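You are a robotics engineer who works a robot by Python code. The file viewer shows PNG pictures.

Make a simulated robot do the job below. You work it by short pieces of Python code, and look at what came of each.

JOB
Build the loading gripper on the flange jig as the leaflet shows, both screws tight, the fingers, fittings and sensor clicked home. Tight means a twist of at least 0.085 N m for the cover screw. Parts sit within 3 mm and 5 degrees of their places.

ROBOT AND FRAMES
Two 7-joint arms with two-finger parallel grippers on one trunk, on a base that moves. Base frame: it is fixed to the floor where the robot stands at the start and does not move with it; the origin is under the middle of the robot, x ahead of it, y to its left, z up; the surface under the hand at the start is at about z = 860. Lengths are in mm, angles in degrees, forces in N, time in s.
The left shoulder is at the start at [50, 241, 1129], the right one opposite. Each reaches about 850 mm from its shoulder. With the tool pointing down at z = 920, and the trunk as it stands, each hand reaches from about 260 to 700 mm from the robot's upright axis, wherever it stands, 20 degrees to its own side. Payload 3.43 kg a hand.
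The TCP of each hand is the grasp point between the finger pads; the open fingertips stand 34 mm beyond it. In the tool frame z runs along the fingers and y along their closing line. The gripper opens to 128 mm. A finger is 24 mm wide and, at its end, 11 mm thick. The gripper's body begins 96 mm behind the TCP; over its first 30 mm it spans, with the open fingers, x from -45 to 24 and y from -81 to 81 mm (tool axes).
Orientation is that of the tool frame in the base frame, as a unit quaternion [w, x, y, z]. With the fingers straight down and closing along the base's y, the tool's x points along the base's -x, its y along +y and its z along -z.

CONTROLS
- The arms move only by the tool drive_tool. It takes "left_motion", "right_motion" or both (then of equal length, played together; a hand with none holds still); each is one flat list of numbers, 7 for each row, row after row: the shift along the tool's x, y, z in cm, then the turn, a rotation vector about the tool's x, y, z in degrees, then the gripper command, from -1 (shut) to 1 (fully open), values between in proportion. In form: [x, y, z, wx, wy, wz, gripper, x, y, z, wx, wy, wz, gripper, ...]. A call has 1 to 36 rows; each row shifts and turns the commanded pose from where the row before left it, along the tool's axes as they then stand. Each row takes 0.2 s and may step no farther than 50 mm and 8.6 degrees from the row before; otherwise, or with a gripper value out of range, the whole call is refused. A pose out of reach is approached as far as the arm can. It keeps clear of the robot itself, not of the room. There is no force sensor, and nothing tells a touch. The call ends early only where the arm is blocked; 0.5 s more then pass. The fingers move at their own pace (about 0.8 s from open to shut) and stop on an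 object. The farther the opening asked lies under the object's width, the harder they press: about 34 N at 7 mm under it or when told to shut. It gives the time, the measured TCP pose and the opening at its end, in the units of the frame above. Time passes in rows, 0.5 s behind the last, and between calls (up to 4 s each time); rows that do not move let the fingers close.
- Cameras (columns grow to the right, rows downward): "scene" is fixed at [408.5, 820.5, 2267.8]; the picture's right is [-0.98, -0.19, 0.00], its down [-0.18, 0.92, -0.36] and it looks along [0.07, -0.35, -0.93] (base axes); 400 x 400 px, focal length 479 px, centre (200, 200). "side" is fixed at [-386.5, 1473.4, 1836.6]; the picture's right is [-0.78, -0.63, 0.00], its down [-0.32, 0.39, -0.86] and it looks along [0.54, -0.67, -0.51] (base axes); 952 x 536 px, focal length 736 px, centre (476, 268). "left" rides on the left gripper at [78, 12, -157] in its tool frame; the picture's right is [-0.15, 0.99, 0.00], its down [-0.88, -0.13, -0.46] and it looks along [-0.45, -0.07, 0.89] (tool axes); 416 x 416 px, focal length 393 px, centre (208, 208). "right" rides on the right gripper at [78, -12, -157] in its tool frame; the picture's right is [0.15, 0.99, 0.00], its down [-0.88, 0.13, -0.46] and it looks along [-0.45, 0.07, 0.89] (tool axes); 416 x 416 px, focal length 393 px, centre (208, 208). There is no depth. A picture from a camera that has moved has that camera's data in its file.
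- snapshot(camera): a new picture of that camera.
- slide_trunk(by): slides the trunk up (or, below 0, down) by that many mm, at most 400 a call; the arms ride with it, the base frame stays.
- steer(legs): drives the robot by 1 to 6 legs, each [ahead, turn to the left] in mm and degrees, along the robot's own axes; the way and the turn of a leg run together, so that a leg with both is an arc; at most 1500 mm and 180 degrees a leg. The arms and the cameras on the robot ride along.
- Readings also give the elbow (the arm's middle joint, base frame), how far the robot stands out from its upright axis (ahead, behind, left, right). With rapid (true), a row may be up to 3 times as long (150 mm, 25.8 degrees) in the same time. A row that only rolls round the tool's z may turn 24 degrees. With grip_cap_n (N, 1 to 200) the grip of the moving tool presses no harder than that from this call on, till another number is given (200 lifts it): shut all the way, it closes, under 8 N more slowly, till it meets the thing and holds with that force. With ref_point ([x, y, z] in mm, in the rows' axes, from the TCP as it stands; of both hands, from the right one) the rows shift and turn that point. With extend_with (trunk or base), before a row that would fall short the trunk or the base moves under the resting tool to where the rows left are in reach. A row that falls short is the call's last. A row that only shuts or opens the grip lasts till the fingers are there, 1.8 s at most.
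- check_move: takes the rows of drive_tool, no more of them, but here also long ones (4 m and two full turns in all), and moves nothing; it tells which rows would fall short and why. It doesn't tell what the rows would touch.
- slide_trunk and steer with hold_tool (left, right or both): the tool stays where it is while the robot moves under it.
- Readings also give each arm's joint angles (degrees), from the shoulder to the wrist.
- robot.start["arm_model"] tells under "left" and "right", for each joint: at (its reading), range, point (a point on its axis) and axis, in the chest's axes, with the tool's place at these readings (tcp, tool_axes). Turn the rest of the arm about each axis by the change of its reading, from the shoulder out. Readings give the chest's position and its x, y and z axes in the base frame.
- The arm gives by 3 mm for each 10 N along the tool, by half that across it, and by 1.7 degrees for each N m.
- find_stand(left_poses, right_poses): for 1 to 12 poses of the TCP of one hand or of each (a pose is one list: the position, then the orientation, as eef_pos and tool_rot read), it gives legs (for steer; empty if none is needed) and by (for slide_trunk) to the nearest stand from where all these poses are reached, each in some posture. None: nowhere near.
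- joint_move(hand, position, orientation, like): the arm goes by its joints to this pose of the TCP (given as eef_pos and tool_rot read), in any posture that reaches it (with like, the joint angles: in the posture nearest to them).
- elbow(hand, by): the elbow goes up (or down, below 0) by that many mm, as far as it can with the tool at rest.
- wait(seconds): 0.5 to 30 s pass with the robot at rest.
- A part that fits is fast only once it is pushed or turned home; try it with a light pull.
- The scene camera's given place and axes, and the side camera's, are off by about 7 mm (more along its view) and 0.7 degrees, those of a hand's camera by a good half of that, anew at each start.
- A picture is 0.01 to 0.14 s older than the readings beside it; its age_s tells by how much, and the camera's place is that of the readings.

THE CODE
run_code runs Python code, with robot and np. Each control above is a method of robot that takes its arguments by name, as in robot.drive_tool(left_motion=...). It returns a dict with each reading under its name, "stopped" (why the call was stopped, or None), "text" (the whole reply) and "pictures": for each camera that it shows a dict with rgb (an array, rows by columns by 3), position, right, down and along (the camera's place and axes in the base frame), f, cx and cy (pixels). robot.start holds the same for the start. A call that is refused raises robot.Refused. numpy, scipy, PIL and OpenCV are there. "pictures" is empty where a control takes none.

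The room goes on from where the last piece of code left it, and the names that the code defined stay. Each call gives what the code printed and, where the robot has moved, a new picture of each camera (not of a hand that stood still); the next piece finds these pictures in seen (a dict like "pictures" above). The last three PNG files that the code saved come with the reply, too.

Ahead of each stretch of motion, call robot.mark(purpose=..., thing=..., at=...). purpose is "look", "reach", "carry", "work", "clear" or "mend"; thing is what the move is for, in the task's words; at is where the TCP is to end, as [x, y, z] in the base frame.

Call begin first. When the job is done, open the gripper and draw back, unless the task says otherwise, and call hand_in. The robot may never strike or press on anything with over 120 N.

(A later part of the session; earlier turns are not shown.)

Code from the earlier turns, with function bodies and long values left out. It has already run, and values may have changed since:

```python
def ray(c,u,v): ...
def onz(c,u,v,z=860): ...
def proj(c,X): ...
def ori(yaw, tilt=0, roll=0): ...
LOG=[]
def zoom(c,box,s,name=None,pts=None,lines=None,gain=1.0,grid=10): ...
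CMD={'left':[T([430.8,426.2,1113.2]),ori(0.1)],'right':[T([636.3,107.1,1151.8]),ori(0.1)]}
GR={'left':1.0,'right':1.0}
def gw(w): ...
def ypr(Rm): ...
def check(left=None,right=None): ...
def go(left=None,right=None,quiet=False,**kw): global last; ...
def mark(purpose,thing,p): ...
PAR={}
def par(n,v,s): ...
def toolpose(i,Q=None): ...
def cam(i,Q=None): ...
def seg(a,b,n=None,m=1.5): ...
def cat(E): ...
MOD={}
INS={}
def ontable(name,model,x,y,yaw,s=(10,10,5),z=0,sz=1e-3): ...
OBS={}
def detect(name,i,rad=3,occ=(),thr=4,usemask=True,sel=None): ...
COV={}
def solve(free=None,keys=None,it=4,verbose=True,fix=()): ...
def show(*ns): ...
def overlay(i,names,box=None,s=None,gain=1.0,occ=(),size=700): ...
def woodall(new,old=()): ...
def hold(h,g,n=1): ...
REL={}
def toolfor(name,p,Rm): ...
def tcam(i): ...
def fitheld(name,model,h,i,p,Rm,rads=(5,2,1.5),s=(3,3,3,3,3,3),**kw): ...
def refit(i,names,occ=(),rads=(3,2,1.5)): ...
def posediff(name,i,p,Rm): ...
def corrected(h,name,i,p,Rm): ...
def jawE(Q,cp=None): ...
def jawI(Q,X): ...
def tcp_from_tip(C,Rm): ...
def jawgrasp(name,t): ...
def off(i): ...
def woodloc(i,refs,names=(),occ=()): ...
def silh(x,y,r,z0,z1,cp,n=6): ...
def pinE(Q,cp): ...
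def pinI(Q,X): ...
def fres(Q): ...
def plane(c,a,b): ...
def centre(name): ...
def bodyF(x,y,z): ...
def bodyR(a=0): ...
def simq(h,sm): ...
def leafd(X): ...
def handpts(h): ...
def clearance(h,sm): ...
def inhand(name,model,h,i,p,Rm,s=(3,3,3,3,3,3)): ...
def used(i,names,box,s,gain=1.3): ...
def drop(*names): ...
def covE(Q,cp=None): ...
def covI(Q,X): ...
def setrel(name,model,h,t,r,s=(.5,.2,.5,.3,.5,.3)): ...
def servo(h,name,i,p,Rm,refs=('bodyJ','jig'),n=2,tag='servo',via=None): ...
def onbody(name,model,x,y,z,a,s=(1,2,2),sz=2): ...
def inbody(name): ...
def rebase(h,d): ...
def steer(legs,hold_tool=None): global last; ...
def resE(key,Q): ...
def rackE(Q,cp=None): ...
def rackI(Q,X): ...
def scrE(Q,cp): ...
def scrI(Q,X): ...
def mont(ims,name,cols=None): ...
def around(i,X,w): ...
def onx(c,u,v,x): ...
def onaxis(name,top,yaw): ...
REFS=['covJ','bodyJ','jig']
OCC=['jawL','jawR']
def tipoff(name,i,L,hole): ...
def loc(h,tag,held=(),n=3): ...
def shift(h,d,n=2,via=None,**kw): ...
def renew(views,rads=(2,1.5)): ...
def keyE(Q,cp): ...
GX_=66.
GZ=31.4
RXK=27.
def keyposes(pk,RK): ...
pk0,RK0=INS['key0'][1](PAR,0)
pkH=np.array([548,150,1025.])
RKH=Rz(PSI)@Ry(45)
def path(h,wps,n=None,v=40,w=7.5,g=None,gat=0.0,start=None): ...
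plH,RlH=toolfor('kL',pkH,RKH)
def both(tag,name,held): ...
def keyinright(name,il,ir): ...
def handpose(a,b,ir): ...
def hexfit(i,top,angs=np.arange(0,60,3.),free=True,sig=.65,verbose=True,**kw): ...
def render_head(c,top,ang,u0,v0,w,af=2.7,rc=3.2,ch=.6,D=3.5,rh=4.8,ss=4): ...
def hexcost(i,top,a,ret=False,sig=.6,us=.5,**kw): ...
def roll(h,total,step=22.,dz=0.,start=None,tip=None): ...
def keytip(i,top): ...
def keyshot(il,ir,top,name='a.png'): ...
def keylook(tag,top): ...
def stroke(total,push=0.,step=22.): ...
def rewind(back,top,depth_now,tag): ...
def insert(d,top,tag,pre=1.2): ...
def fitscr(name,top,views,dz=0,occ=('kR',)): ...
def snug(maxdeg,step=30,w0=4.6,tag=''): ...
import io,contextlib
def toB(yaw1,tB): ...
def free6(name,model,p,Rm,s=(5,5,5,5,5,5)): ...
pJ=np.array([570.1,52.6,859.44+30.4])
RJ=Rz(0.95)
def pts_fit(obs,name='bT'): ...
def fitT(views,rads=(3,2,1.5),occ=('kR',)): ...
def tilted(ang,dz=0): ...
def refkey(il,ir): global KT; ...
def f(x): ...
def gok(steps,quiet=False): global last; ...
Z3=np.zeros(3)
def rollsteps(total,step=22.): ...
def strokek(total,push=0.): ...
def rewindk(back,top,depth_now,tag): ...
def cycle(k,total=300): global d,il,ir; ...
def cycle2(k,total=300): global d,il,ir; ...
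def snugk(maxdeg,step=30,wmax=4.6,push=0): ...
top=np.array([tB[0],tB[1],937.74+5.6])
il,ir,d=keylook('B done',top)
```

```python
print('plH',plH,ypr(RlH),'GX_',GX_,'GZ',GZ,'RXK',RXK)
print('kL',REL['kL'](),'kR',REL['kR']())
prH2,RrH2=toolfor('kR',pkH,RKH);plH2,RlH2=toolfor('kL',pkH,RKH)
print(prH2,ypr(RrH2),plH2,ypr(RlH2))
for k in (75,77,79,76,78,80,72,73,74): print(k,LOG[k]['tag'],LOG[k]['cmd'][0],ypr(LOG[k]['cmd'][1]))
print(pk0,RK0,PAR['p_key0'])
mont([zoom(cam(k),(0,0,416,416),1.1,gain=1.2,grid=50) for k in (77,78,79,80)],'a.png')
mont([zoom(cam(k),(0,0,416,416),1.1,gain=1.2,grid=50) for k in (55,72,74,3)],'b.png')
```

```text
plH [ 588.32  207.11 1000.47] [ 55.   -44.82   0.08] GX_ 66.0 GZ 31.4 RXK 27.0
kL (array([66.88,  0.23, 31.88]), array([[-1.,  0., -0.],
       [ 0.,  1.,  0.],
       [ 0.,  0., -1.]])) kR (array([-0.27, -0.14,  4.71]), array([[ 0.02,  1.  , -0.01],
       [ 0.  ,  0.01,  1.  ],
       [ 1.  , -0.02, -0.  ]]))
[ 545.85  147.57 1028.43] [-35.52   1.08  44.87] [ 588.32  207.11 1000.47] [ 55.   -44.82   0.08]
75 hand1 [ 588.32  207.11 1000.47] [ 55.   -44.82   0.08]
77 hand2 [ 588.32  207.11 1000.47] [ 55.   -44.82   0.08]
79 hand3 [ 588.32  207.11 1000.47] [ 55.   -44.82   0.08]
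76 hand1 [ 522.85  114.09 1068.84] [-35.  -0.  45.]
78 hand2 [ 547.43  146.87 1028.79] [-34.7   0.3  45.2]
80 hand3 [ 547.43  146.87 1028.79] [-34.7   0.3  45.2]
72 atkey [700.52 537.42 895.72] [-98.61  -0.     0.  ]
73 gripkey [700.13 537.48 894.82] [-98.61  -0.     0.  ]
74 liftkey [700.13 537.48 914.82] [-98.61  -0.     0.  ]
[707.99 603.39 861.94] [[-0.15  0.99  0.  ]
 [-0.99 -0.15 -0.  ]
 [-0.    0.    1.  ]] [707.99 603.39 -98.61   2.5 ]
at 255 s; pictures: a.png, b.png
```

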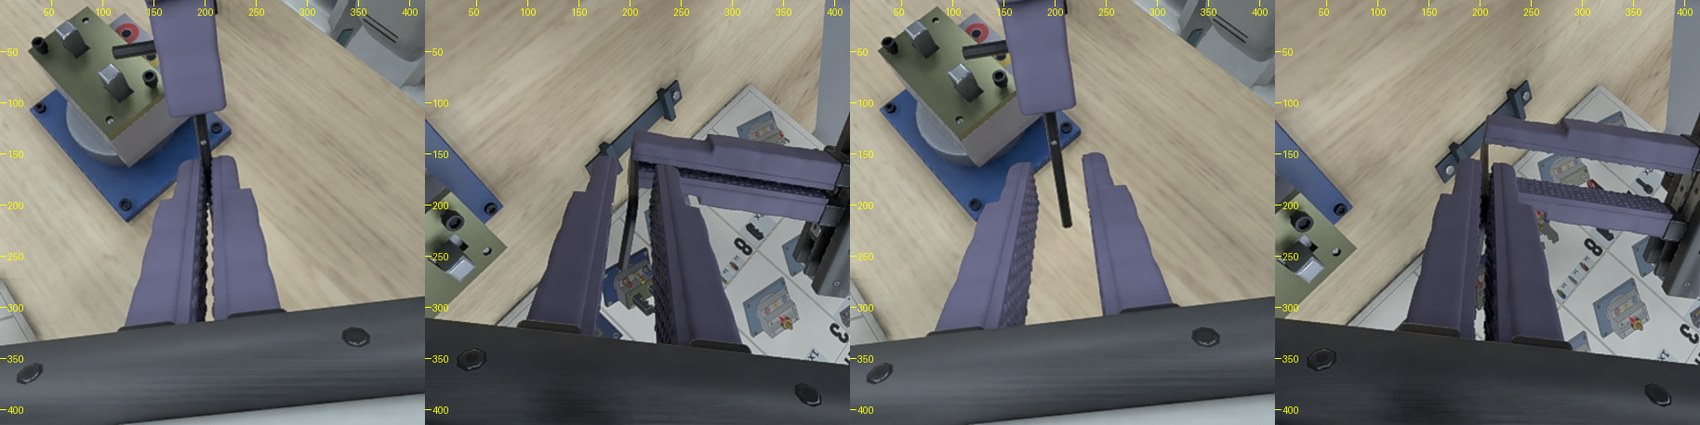

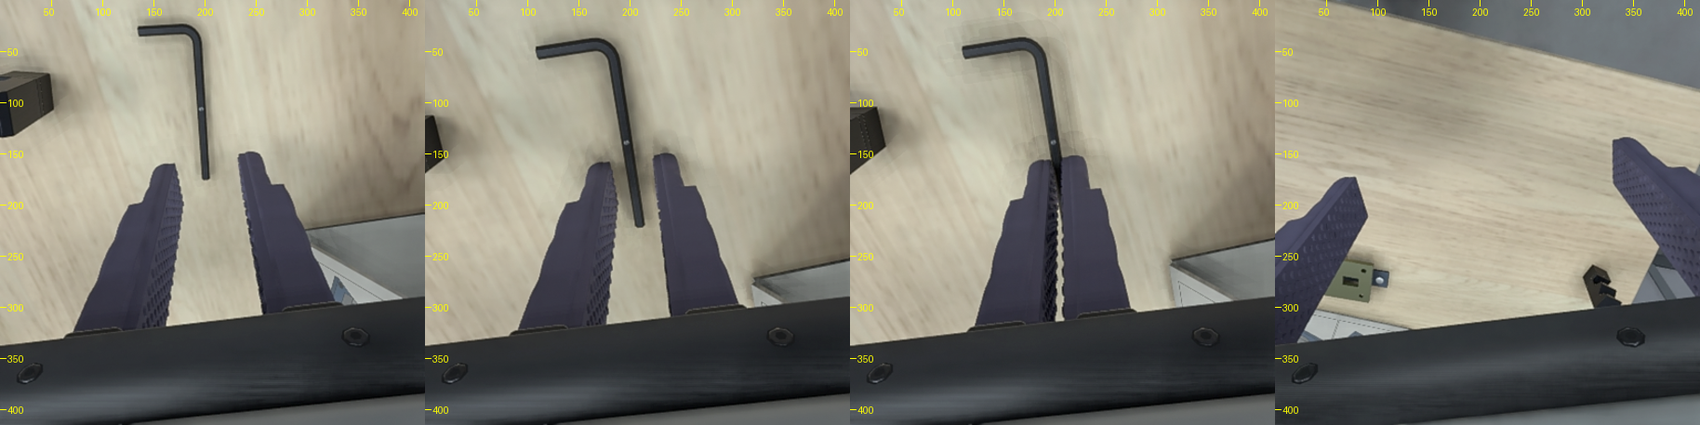

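```python
pl,Rl=CMD['left']
sL=hold('left',gw(74),1)+path('left',[(pl-32*Rl[:,2]+[0,0,4],Rl),(plH,RlH)],v=32,w=6.5)
k=len(sL)
sL=[(p,r,gw(74) if j<k-3 else gw(26)) for j,(p,r,g) in enumerate(sL)]
def inbodyframe(P_): return (P_-pJ)@RJ
for p,r,g in sL:
    w=(g+1)*32;tips=np.array([p+r@[x,sg*(w+y),34] for x in(-12,12) for y in(0,11) for sg in(-1,1)]);q=inbodyframe(tips);print(q.min(0).round(0),q.max(0).round(0))
check(sL,None)
pr,Rr=CMD['right']
sR=path('right',[(pr+[-2,4,20],ori(-57,0,3)),(np.array([560,70,1076.]),ori(-44,0,28)),(prH2-38*RrH2[:,2],RrH2),(prH2,RrH2)],v=32,w=7)
t,r=REL['kR']()
from scipy.spatial.distance import cdist
HL=plH+handpts('left')@RlH.T
for p,Rm,g in sR:
    tip=p+Rm@(t+r@[92,0,0]);print(tip.round(0),'in left',(RlH.T@(tip-plH)).round(0),'hand gap',cdist(p+handpts('right')@Rm.T,HL).min().round(0))
check(None,sR);print(simq('right',sR)[-1])
```

```text
[-49.  21.  27.] [47. 36. 46.]
[-49.  31.  36.] [47. 46. 56.]
[-49.  48.  50.] [48. 63. 69.]
[-51.  60.  57.] [46. 85. 77.]
[-51.  71.  64.] [ 46. 105.  84.]
[-50.  81.  70.] [ 46. 125.  89.]
[-48.  89.  74.] [ 47. 142.  93.]
[-23. 107.  77.] [ 27. 145.  95.]
[-20. 112.  78.] [ 30. 153.  95.]
[-18. 114.  78.] [ 31. 156.  95.]
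left (10, np.float64(22.0), np.float64(5.8))
every row is in reach
[590.  17. 960.] in left [  81. -111.  137.] hand gap 140.0
[593.  27. 970.] in left [  82. -107.  124.] hand gap 136.0
[595.  43. 976.] in left [ 76. -99. 109.] hand gap 128.0
[595.  62. 981.] in left [ 68. -88.  95.] hand gap 117.0
[593.  83. 986.] in left [ 60. -75.  80.] hand gap 107.0
[590. 105. 991.] in left [ 52. -60.  65.] hand gap 97.0
[582. 130. 993.] in left [ 42. -40.  52.] hand gap 88.0
[573. 157. 991.] in left [ 28. -16.  42.] hand gap 80.0
[569. 183. 986.] in left [12.  2. 32.] hand gap 65.0
[578. 197. 970.] in left [-11.   3.  32.] hand gap 44.0
[585. 203. 960.] in left [-25.   0.  32.] hand gap 32.0
right (11, np.float64(24.9), np.float64(6.4))
every row is in reach
[  99.7    23.29  -85.86  125.25 -114.7    63.56  -33.93    0.  ]
at 255 s; pictures: scene, side
```

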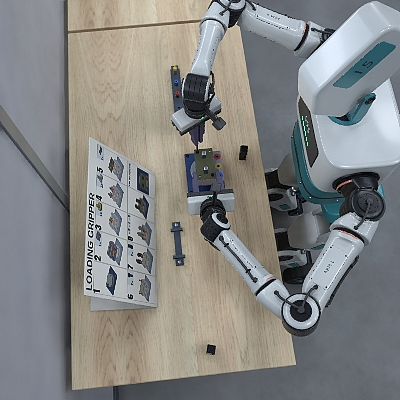

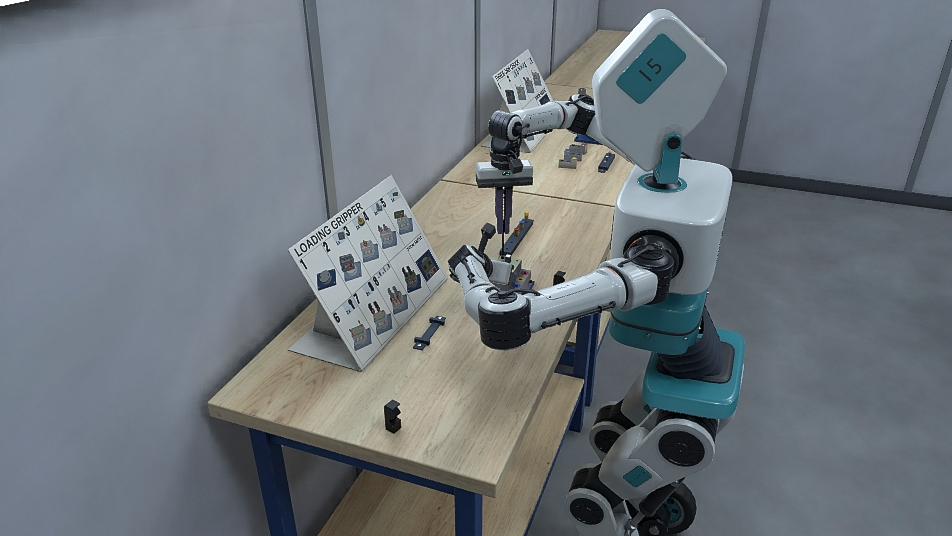

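```python
mark('clear','gripper body',plH)
go(sL,None)
mark('carry','hex key',prH2)
go(None,sR)
il,ir=both('handback','',[])
with contextlib.redirect_stdout(io.StringIO()): refit(il,REFS,OCC+['kR'],rads=(4,3,2,1.5))
a,b=INS['kR'][1](PAR,ir);tp,tR=toolpose(il);print('key in left by kinematics',tR.T@(a-tp),(tR.T@b).round(3))
mont([overlay(k,['kR'],box=(60,0,360,300),gain=1.5,size=800) for k in (il,ir)],'a.png')
```

```text
t 258.4 chest [ 153.79   60.79 1141.8 ]
left pos [587.52 206.76 999.5 ] ypr [ 55.56 -44.8    0.38] err [-0.8  -0.35 -0.97] rerr [0.14 0.17 0.35] w 26.3 q [94.6, 45.5, -92.3, 83.1, 137.9, -89.0, 93.2] elb [ 432.78  510.89 1158.5 ]
t 261.0 chest [ 152.83   61.4  1133.3 ]
right pos [ 544.72  146.44 1028.2 ] ypr [-35.22   0.7   44.88] err [-1.14 -1.13 -0.23] rerr [0.23 0.31 0.3 ] w 4.1 q [100.5, 23.8, -86.6, 125.3, -114.1, 62.3, -34.0] elb [ 489.22 -284.78 1187.7 ]
view 173 left handback
view 174 right handback
key in left by kinematics [68.61  1.27 34.58] [[-1. -0. -0.]
 [-0.  1. -0.]
 [ 0. -0. -1.]]
at 261 s; pictures: scene, right, left, side, a.png
```

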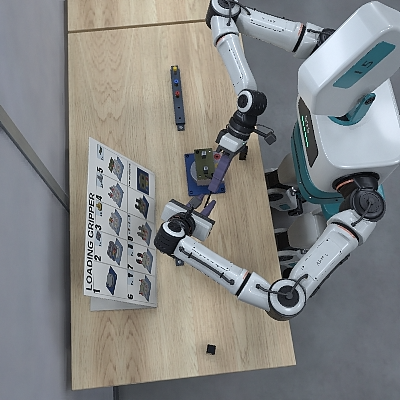

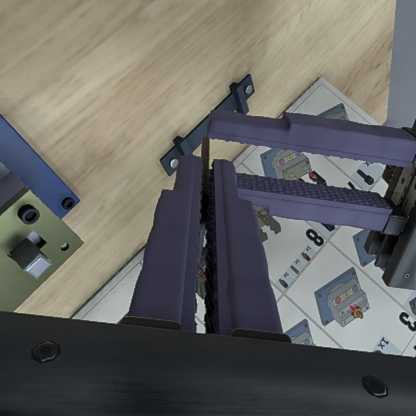

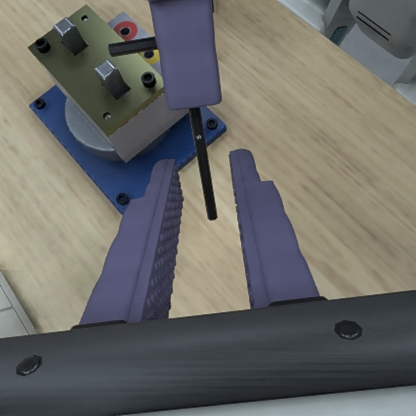

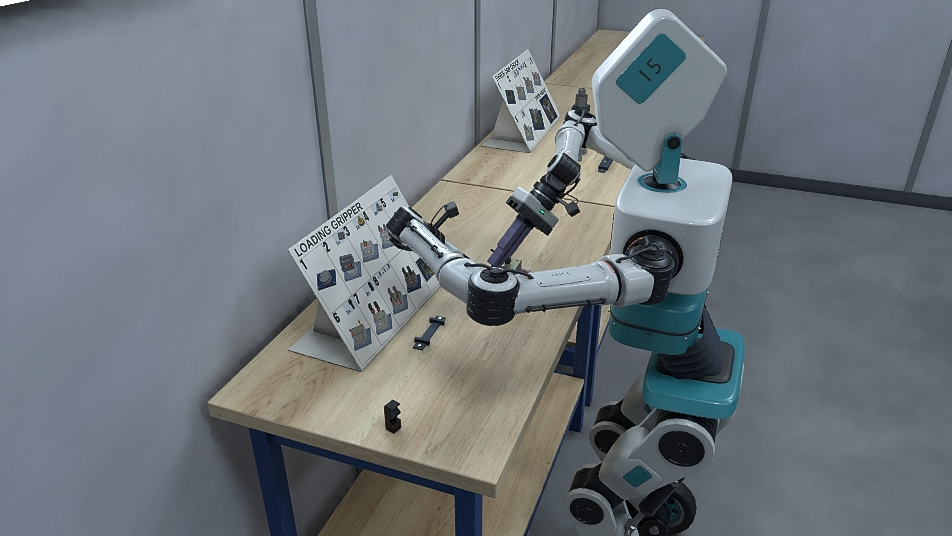

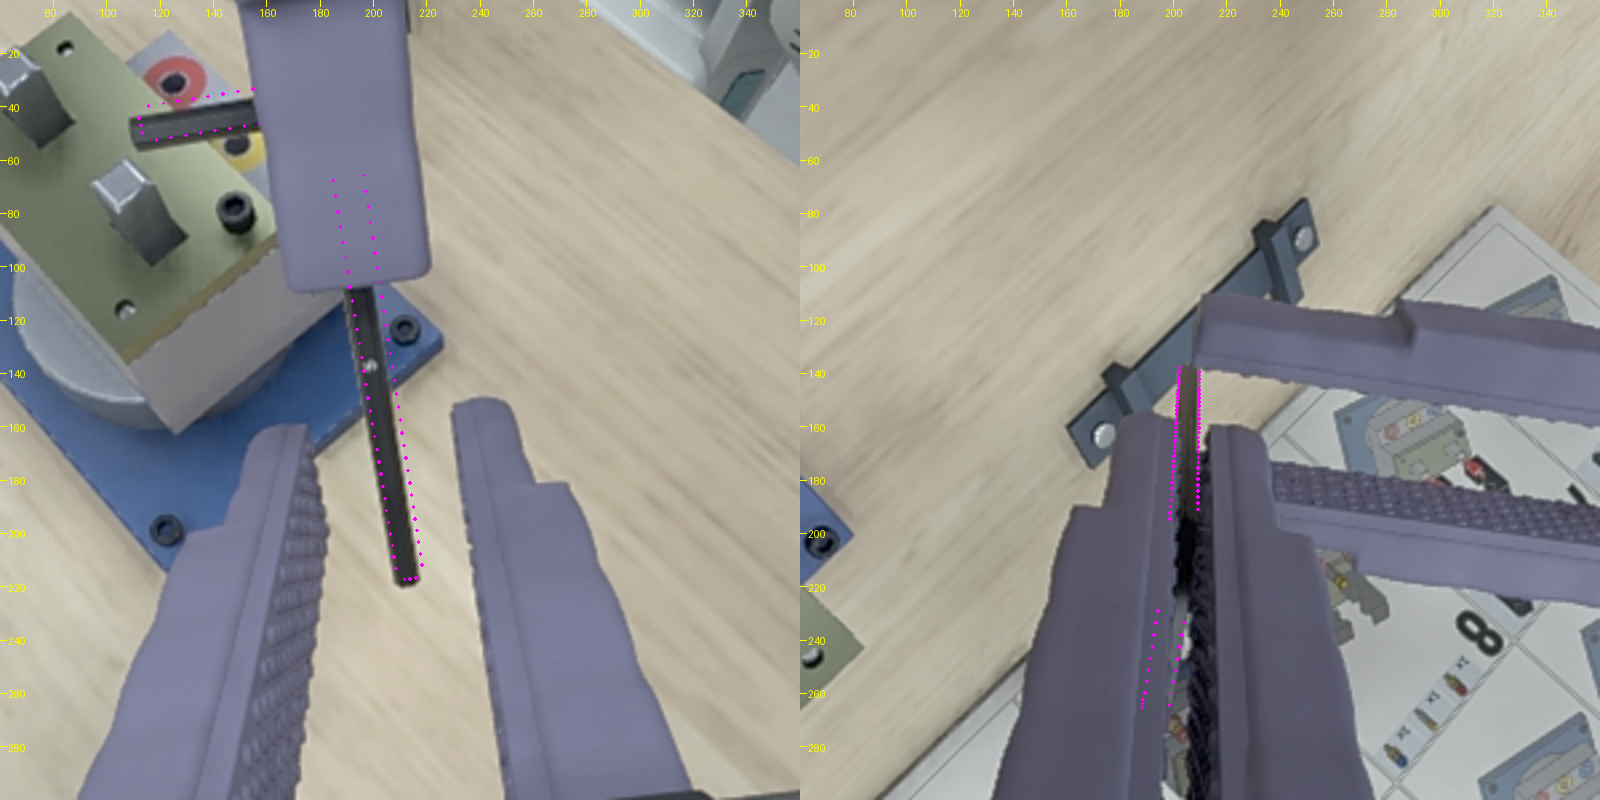

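```python
pl,Rl=CMD['left'];p1=pl+Rl@[0,0.4,3.2]
mark('reach','hex key',p1)
go([(pl+(p1-pl)*.6,Rl,GR['left']),(p1,Rl,GR['left']),(p1,Rl,-1)],None)
il,ir=both('handback2','',[])
mont([zoom(cam(k),(170,100,260,220),5.5,gain=2,grid=10) for k in (78,174,ir)],'a.png')
setrel('kL','key','left',[67,0.2,31.6],REL['kL']()[1],s=(2,.2,1,.5,1,.5))
for rad in (3,2,1.5):
    n=detect('kL',il,rad,sel=lambda X,uv:(uv[:,1]>115)|(uv[:,0]<150));solve(['h_kL'],keys=[('kL',il)],verbose=False)
print(n,REL['kL'](),COV['h_kL']);drop('kL')
overlay(il,['kL'],box=(60,0,360,300),gain=1.5,size=800).save('b.png')
```

```text
t 262.2 chest [ 152.73   61.43 1133.3 ]
left pos [586.98 204.31 998.8 ] ypr [ 55.64 -44.82   0.59] err [ 0.28 -1.19  0.6 ] rerr [0.21 0.3  0.28] w 4.4 q [95.0, 45.3, -91.9, 83.2, 138.2, -89.5, 94.0] elb [ 432.22  509.39 1150.5 ]
view 175 left handback2
view 176 right handback2
50 (array([67.25, -0.  , 30.82]), array([[-1.  ,  0.  , -0.01],
       [ 0.  ,  1.  ,  0.  ],
       [ 0.01,  0.  , -1.  ]])) [0.1  0.13 0.85 0.5  0.96 0.14]
at 262 s; pictures: scene, left, side, a.png, b.png
```

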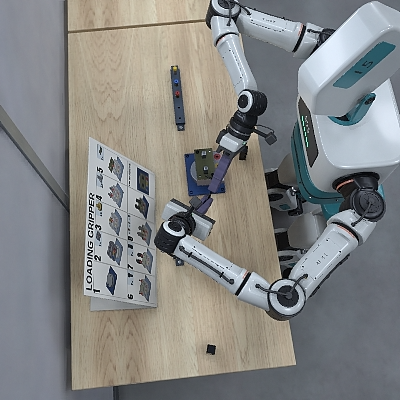

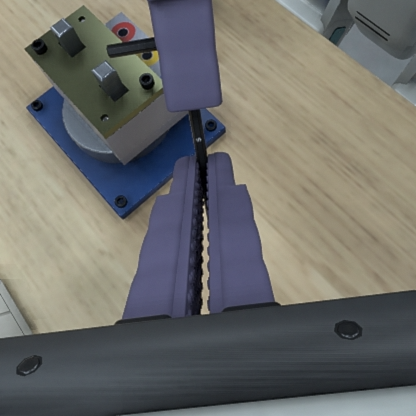

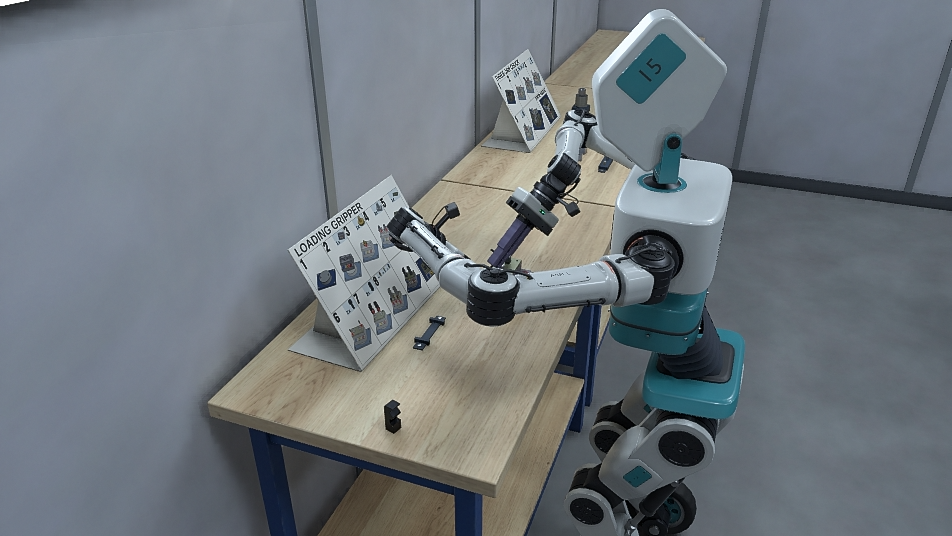

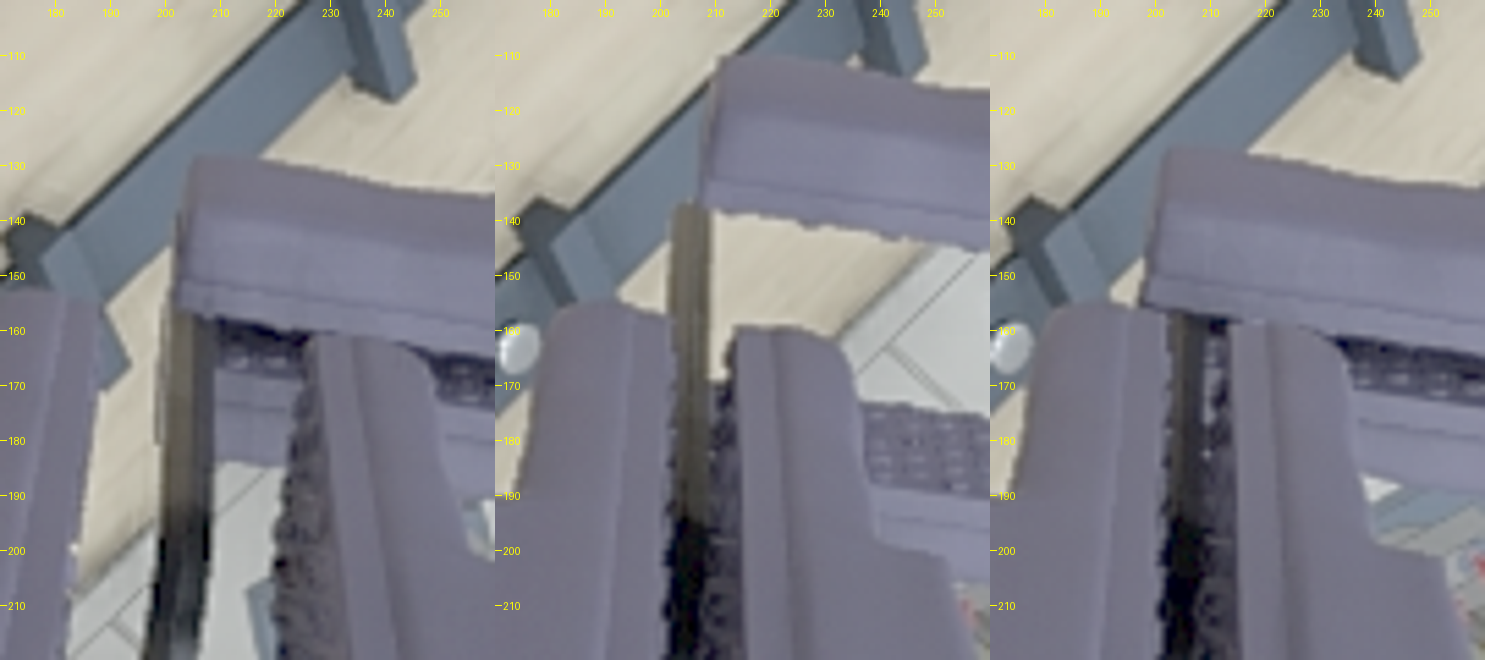

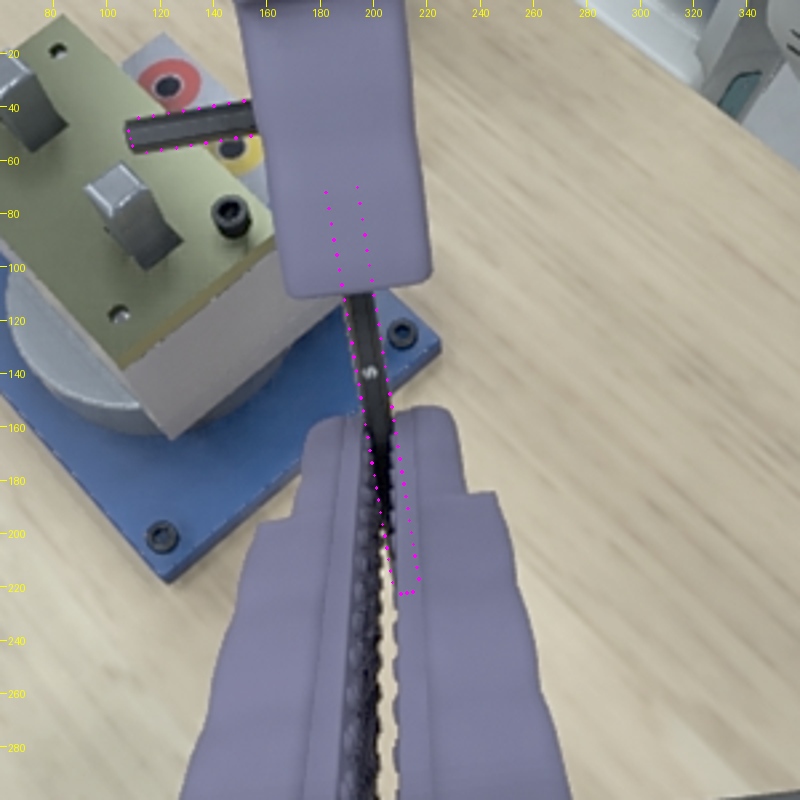

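```python
cf=np.array([441,5,890.])
ims=[];vs=[]
for k in range(len(LOG)):
    c=cam(k);u,v=proj(c,cf);z=(cf-c['position'])@c['along']
    if z>0 and 15<u<401 and 15<v<300: vs.append((k,LOG[k]['hand'][0],int(u),int(v),int(z),int(np.degrees(np.arctan2(*(c['position']-cf)[1::-1]))),int(np.degrees(np.arcsin((c['position']-cf)[2]/np.linalg.norm(c['position']-cf))))))
print(vs)
mont([zoom(cam(k),around(k,cf,50),4.2,gain=2.6,grid=20) for k in (100,122,124,136)],'a.png')
mont([zoom(cam(k),around(k,cf,56),3.8,gain=2.6,grid=20) for k in (129,131,162,112)],'b.png')
```

```text
[(1, 'l', 128, 151, 396, 122, 68), (12, 'r', 242, 288, 307, 14, 39), (23, 'r', 43, 85, 299, -42, 61), (27, 'l', 266, 185, 340, 7, 33), (28, 'r', 43, 84, 299, -42, 61), (29, 'l', 272, 198, 334, 7, 32), (30, 'r', 43, 84, 299, -42, 61), (31, 'l', 275, 213, 326, 7, 29), (32, 'r', 44, 84, 299, -43, 61), (33, 'l', 275, 213, 326, 7, 29), (34, 'r', 44, 84, 299, -43, 61), (42, 'r', 84, 171, 305, 51, 62), (51, 'l', 284, 283, 321, 10, 50), (52, 'l', 289, 299, 303, 10, 48), (86, 'r', 382, 129, 310, 8, 61), (92, 'r', 381, 137, 312, 9, 61), (98, 'r', 162, 262, 368, 44, 54), (100, 'r', 380, 142, 313, 9, 61), (106, 'r', 380, 141, 313, 9, 60), (112, 'r', 21, 97, 296, 69, 63), (114, 'r', 380, 143, 312, 9, 60), (122, 'r', 112, 241, 356, 51, 55), (124, 'r', 127, 249, 359, 49, 54), (126, 'r', 202, 267, 369, 38, 53), (128, 'r', 391, 46, 291, -30, 65), (129, 'l', 370, 67, 300, 59, 47), (130, 'l', 389, 73, 264, 55, 48), (131, 'l', 392, 84, 265, 58, 43), (132, 'r', 391, 44, 291, -30, 66), (133, 'l', 392, 84, 265, 58, 43), (134, 'r', 398, 43, 282, -29, 65), (135, 'l', 392, 84, 265, 58, 43), (136, 'r', 336, 223, 348, -15, 55), (137, 'l', 392, 85, 265, 58, 43), (138, 'r', 395, 42, 286, -28, 65), (139, 'l', 392, 85, 265, 58, 43), (140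, 'r', 399, 43, 281, -28, 65), (141, 'l', 392, 84, 265, 58, 43), (142, 'r', 337, 223, 348, -15, 55), (143, 'l', 392, 85, 265, 58, 43), (144, 'r', 396, 44, 286, -29, 65), (145, 'l', 392, 85, 265, 58, 43), (146, 'r', 399, 44, 281, -28, 65), (147, 'l', 392, 85, 265, 58, 43), (148, 'r', 338, 223, 347, -14, 55), (149, 'l', 392, 85, 265, 58, 43), (150, 'r', 395, 41, 284, -28, 65), (151, 'l', 392, 85, 265, 58, 43), (152, 'r', 398, 43, 280, -28, 65), (153, 'l', 392, 85, 265, 58, 43), (154, 'r', 338, 223, 346, -15, 55), (155, 'l', 392, 85, 265, 58, 43), (156, 'r', 398, 43, 283, -28, 65), (157, 'l', 392, 85, 265, 58, 43), (158, 'r', 400, 43, 279, -29, 65), (159, 'l', 392, 85, 265, 58, 43), (160, 'r', 337, 225, 346, -15, 55), (161, 'l', 392, 85, 265, 58, 43), (162, 'r', 399, 117, 302, -26, 61), (163, 'l', 392, 85, 265, 58, 43), (164, 'r', 392, 130, 312, -24, 60), (165, 'l', 392, 85, 265, 58, 43), (167, 'l', 392, 85, 265, 58, 43), (169, 'l', 392, 85, 265, 58, 43), (171, 'l', 392, 85, 265, 58, 43)]
at 262 s; pictures: a.png, b.png
```

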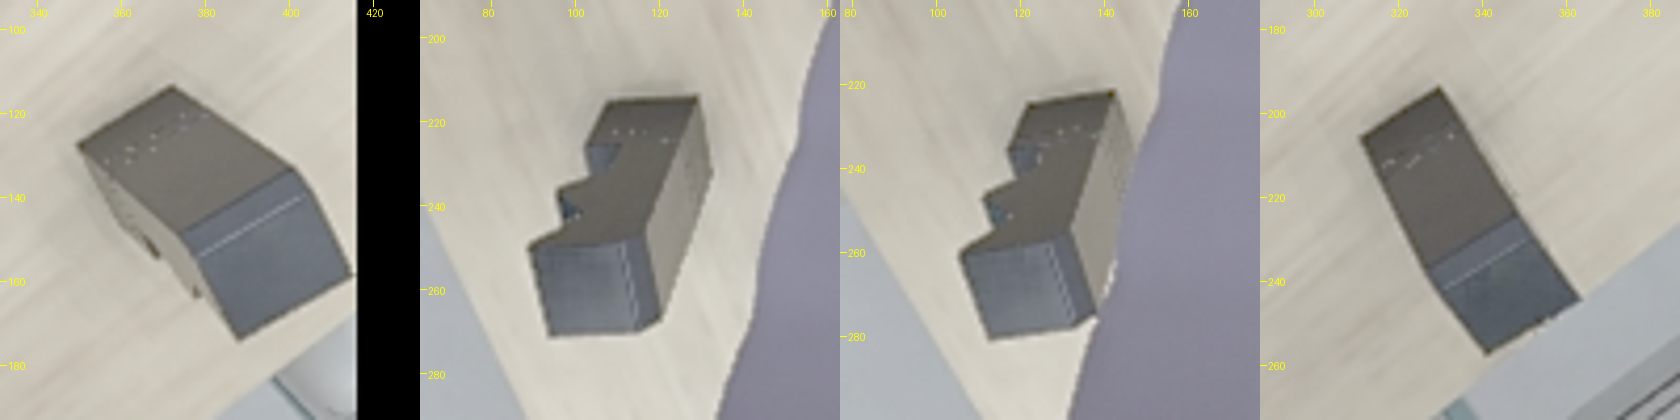

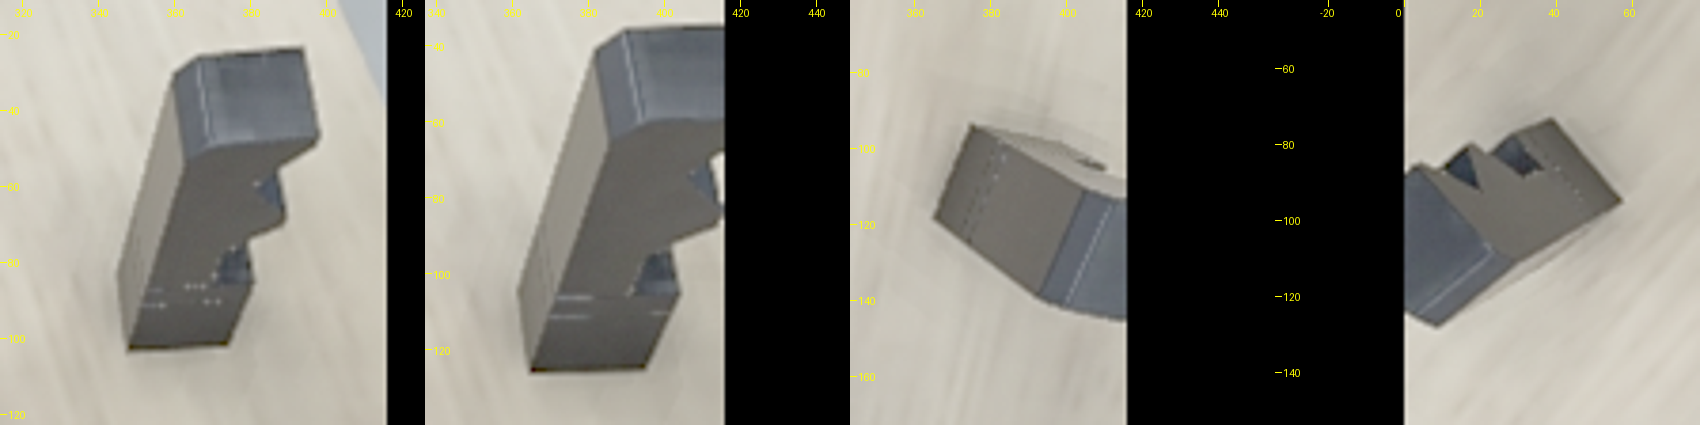

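```python
c=cam(129);z0=PAR['z0'][0]
A_,B_,C_=[onz(c,u,v,z0) for u,v in((347.7,103),(374,101.7),(345,83))]
print(A_,B_,C_,np.linalg.norm(B_-A_),np.linalg.norm(C_-A_),np.degrees(np.arctan2(*(B_-A_)[1::-1])),np.degrees(np.arctan2(*(C_-A_)[1::-1])))
ex=(B_-A_)/np.linalg.norm(B_-A_);nrm=np.cross(ex,[0,0,1])
def onside(c,u,v):
    p,d=ray(c,u,v);X=p+d*((A_-p)@nrm)/(d@nrm);return round((X-A_)@ex,1),round(X[2]-z0,1)
print([onside(c,u,v) for u,v in((381,86),(371,86),(379,74),(389.5,69),(381,59),(398,49),(398,46),(370.5,49),(363,54))])
mont([zoom(cam(129),(335,15,410,110),9,gain=3,grid=5),zoom(cam(122),(80,205,145,280),11.4,gain=3,grid=5)],'a.png')
mont([zoom(cam(k),around(k,[608,592,890],50),4.2,gain=2.6,grid=20) for k in (3,55,72,74)],'b.png')
```

```text
[454.35  12.66 859.44] [433.84  16.22 859.44] [451.3   -7.53 859.44] 20.81606554845956 20.413220269113886 170.13387215370147 -98.58684729269689
[(np.float64(21.2), np.float64(19.8)), (np.float64(13.7), np.float64(20.5)), (np.float64(16.2), np.float64(34.0)), (np.float64(22.3), np.float64(38.9)), (np.float64(13.6), np.float64(49.9)), (np.float64(22.4), np.float64(58.7)), (np.float64(21.6), np.float64(61.6)), (np.float64(4.0), np.float64(60.5)), (np.float64(0.1), np.float64(56.1))]
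at 262 s; pictures: a.png, b.png
```

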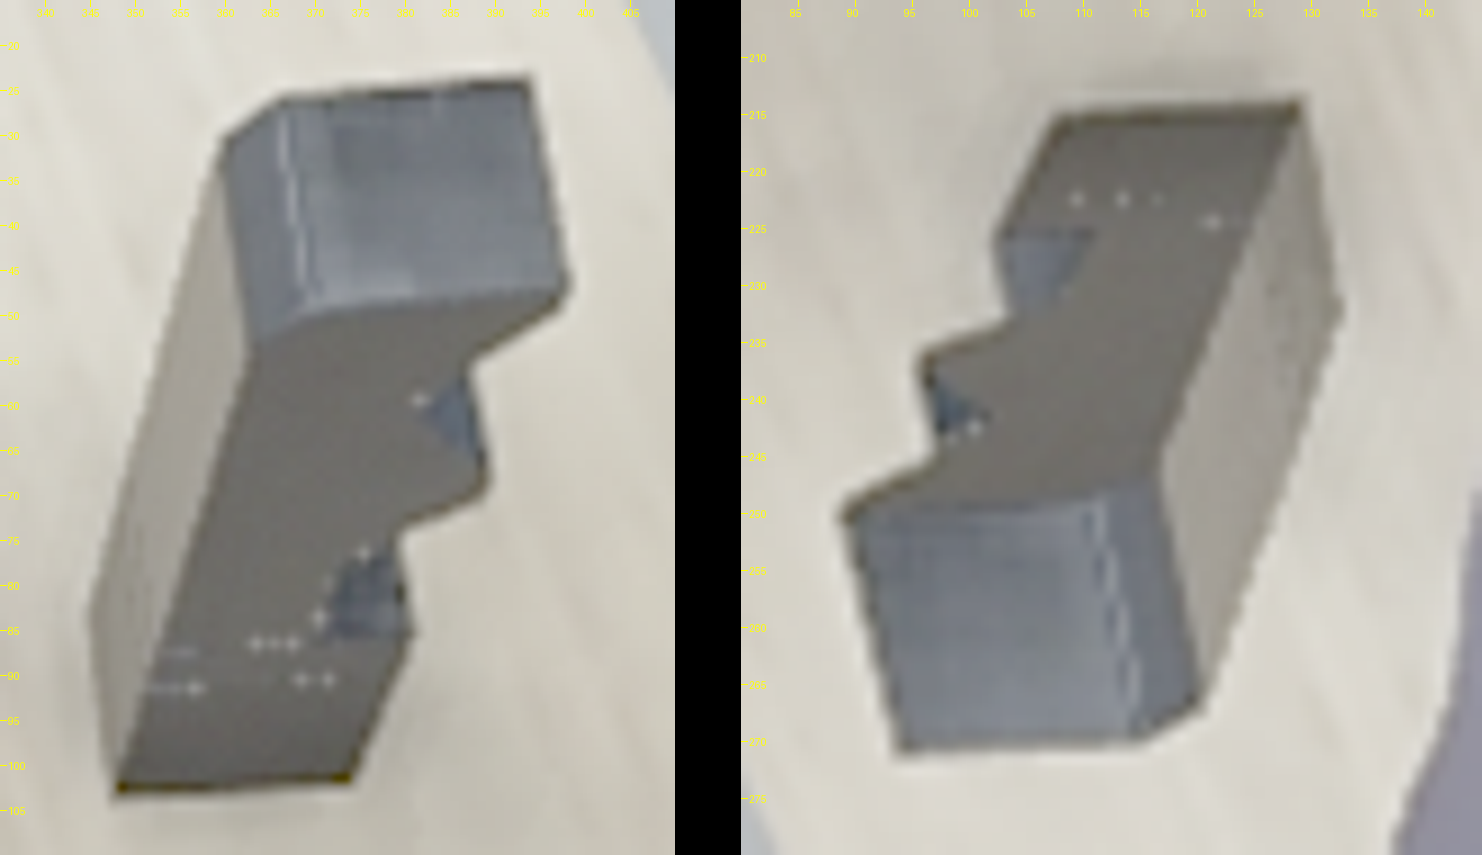

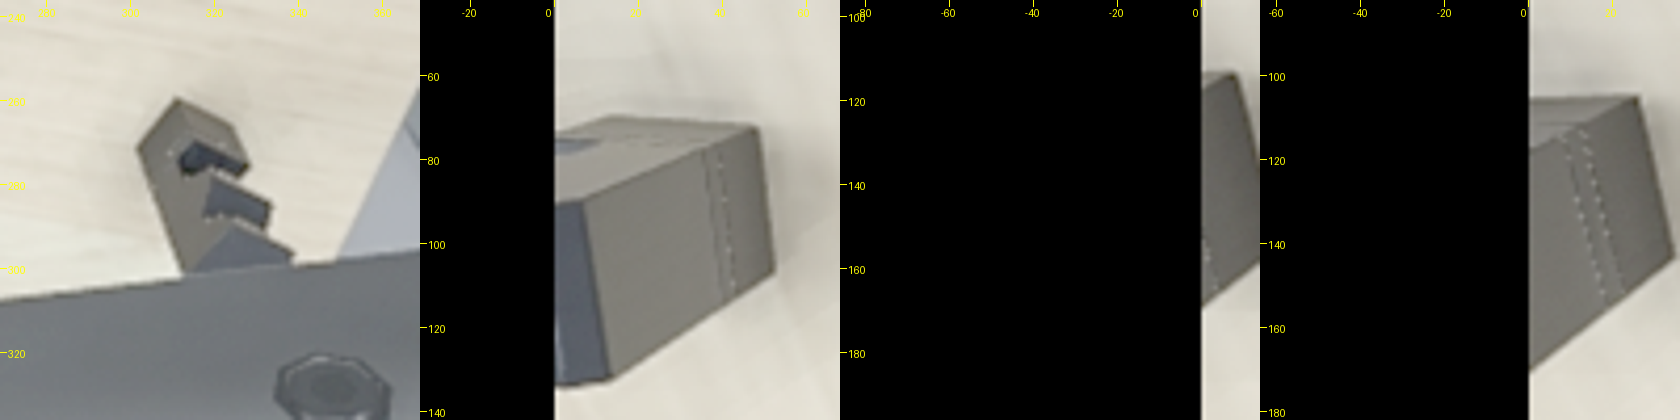

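```python
from matplotlib.path import Path as MPath
```

```text
Traceback (most recent call last):
  File "code141", line 1, in <module>
    from matplotlib.path import Path as MPath
ModuleNotFoundError: No module named 'matplotlib'
at 262 s; pictures: none, as the robot has not moved
```

```python
par('d_fin',[10.2,10.2,20,3.4,31,11.6,38.5,3,49.5,58.5,60.5,4,4],[.6,.6,1.5,1.5,3,1.5,2,2,2,2,1.5,1.5,1.5])
def finP(Q):
    a,b,h1,n,h2,t,h3,vx,vz,h4,H,cx,cz=Q['d_fin']
    return np.array([(-a,0),(a,0),(a,h1),(n,h1),(n,h2),(t,h3),(t,h3+2),(vx,vz),(t,h4),(t,H),(-a+cx,H),(-a,H-cz)]),b
NF=[8,6,3,3,4,0,4,4,0,7,2,16]
def finE(Q,cp=None):
    P_,b=finP(Q);E=[]
    for k in range(len(P_)):
        p,q=P_[k],P_[(k+1)%len(P_)]
        if NF[k]:
            for y in(-b,b): E.append(seg((p[0],y,p[1]),(q[0],y,q[1]),NF[k],1.5))
        if k in (0,1,2,6,9,11): E.append(seg((p[0],-b,p[1]),(p[0],b,p[1]),8,1.5))
    return cat(E)
def finI(Q,X):
    P_,b=finP(Q);x,z=X[...,0],X[...,2];ins=np.zeros(x.shape,bool);dm=np.full(x.shape,1e9)
    for k in range(len(P_)):
        p,q=P_[k],P_[(k+1)%len(P_)]
        ins^=((p[1]>z)!=(q[1]>z))&(x<(q[0]-p[0])*(z-p[1])/(q[1]-p[1]+1e-9)+p[0])
        e=q-p;t=np.clip(((x-p[0])*e[0]+(z-p[1])*e[1])/(e@e),0,1);dm=np.minimum(dm,np.hypot(x-p[0]-t*e[0],z-p[1]-t*e[1]))
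    return ins&(dm>.15)&(np.abs(X[...,1])<b-.15)
MOD['fin']=(finE,finI,['d_fin'])
c0=(B_+C_)/2
ontable('f1','fin',c0[0],c0[1],170.8,s=(3,3,3))
VF=[42,23,86,100,112,122,124,129,130,131,132,136,162,164]
for rad in (3,2,1.5,1.5):
    for k in VF: detect('f1',k,rad)
    solve(['p_f1','d_fin'],keys=[('f1',k) for k in VF],verbose=False)
show('p_f1','d_fin');print({k:round(float(np.median(np.abs(resE(('f1',k),PAR))))*.5,2) for k in VF if ('f1',k) in OBS})
mont([overlay(k,['f1'],gain=2.6,size=520) for k in (129,122,100,42)],'a.png')
c=cam(55);print([onz(c,u,v,z0) for u,v in((48.5,72),(53,106.5),(13,69.5))])
c=cam(3);print([onz(c,u,v,z0) for u,v in((311,259.3),(302,271),(324,266))])
```

```text
p_f1 [443.09   5.23 171.01   0.  ] +- [0.03 0.02 0.1  0.  ]
d_fin [10.77 10.8  21.99  2.36 31.4  11.82 39.14  3.05 49.52 59.65 61.89  3.73  4.71] +- [0.03 0.02 0.23 0.14 0.45 0.07 0.22 0.36 0.39 0.5  0.07 0.31 0.16]
{42: 0.24, 23: 0.48, 86: 0.15, 100: 0.14, 112: 0.22, 122: 0.97, 124: 0.19, 129: 0.14, 130: 0.35, 131: 0.18, 132: 0.34, 136: 0.82, 162: 0.44, 164: 0.48}
[array([616.25, 596.85, 859.44]), array([611.07, 576.51, 859.44]), array([595.6 , 602.58, 859.44])]
[array([591.2 , 582.71, 859.44]), array([610.74, 577.8 , 859.44]), array([596.96, 602.28, 859.44])]
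at 262 s; pictures: a.png
```

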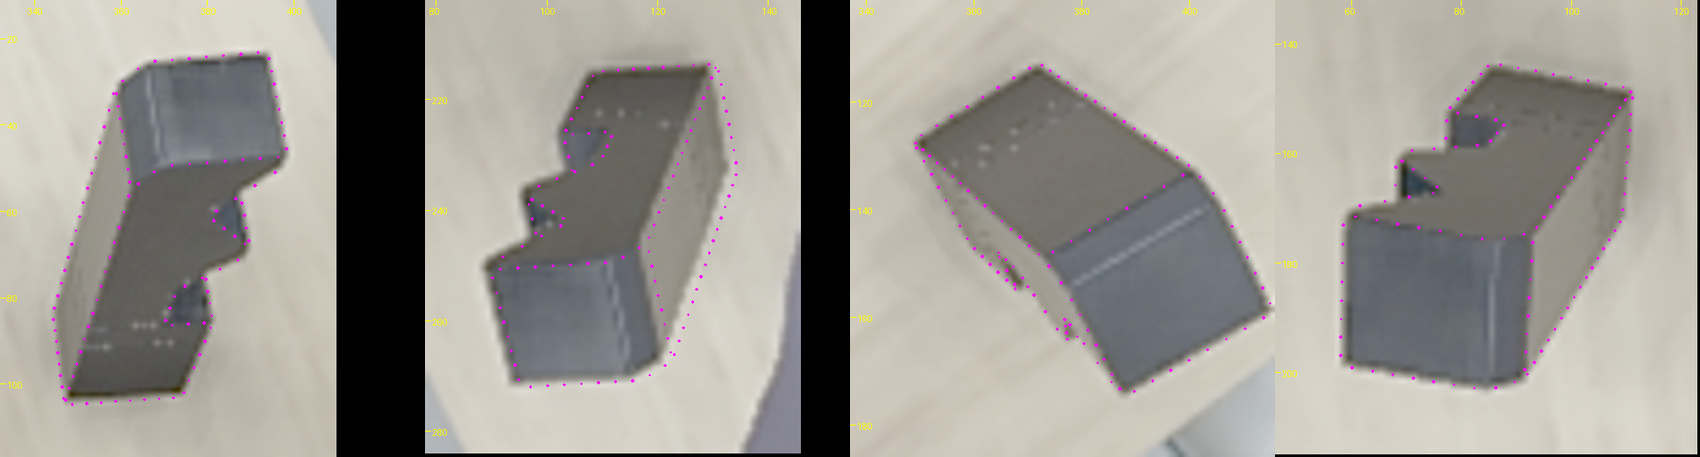

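```python
for rad in (2,1.5):
    for k in VF: detect('f1',k,rad)
    solve(['p_f1','d_fin']+['v%d'%k for k in VF],keys=[('f1',k) for k in VF]+[('jig',k) for k in VF if ('jig',k) in OBS],verbose=False)
show('p_f1','d_fin');print({k:round(float(np.median(np.abs(resE(('f1',k),PAR))))*.5,2) for k in VF if ('f1',k) in OBS})
ontable('f2','fin',603.6,589.8,165.5,s=(3,3,3))
V2=[3,55,72,74]
for rad in (3,2,1.5):
    for k in V2: detect('f2',k,rad)
    solve(['p_f2'],keys=[('f2',k) for k in V2],verbose=False)
show('p_f2');print({k:round(float(np.median(np.abs(resE(('f2',k),PAR))))*.5,2) for k in V2 if ('f2',k) in OBS})
mont([overlay(k,['f1'],gain=2.6,size=450) for k in (129,122)]+[overlay(k,['f2'],gain=2.6,size=450) for k in (3,55)],'a.png')
zoom(cam(9),(0,0,416,416),3,gain=1.2,grid=50).save('b.png')
```

```text
p_f1 [443.11   5.26 170.66   0.  ] +- [0.07 0.06 0.09 0.  ]
d_fin [10.77 10.8  21.64  2.41 31.2  11.87 38.7   3.15 49.33 59.54 61.52  3.68  4.58] +- [0.03 0.02 0.22 0.13 0.41 0.07 0.21 0.34 0.37 0.47 0.1  0.31 0.16]
{42: 0.12, 23: 0.1, 86: 0.14, 100: 0.14, 112: 0.12, 122: 0.12, 124: 0.08, 129: 0.09, 130: 0.08, 131: 0.07, 132: 0.11, 136: 0.12, 162: 0.1, 164: 0.1}
p_f2 [603.38 589.39 164.92   0.  ] +- [0.05 0.04 0.23 0.  ]
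{3: 0.2, 55: 0.11, 72: 0.06, 74: 1.17}
at 262 s; pictures: a.png, b.png
```

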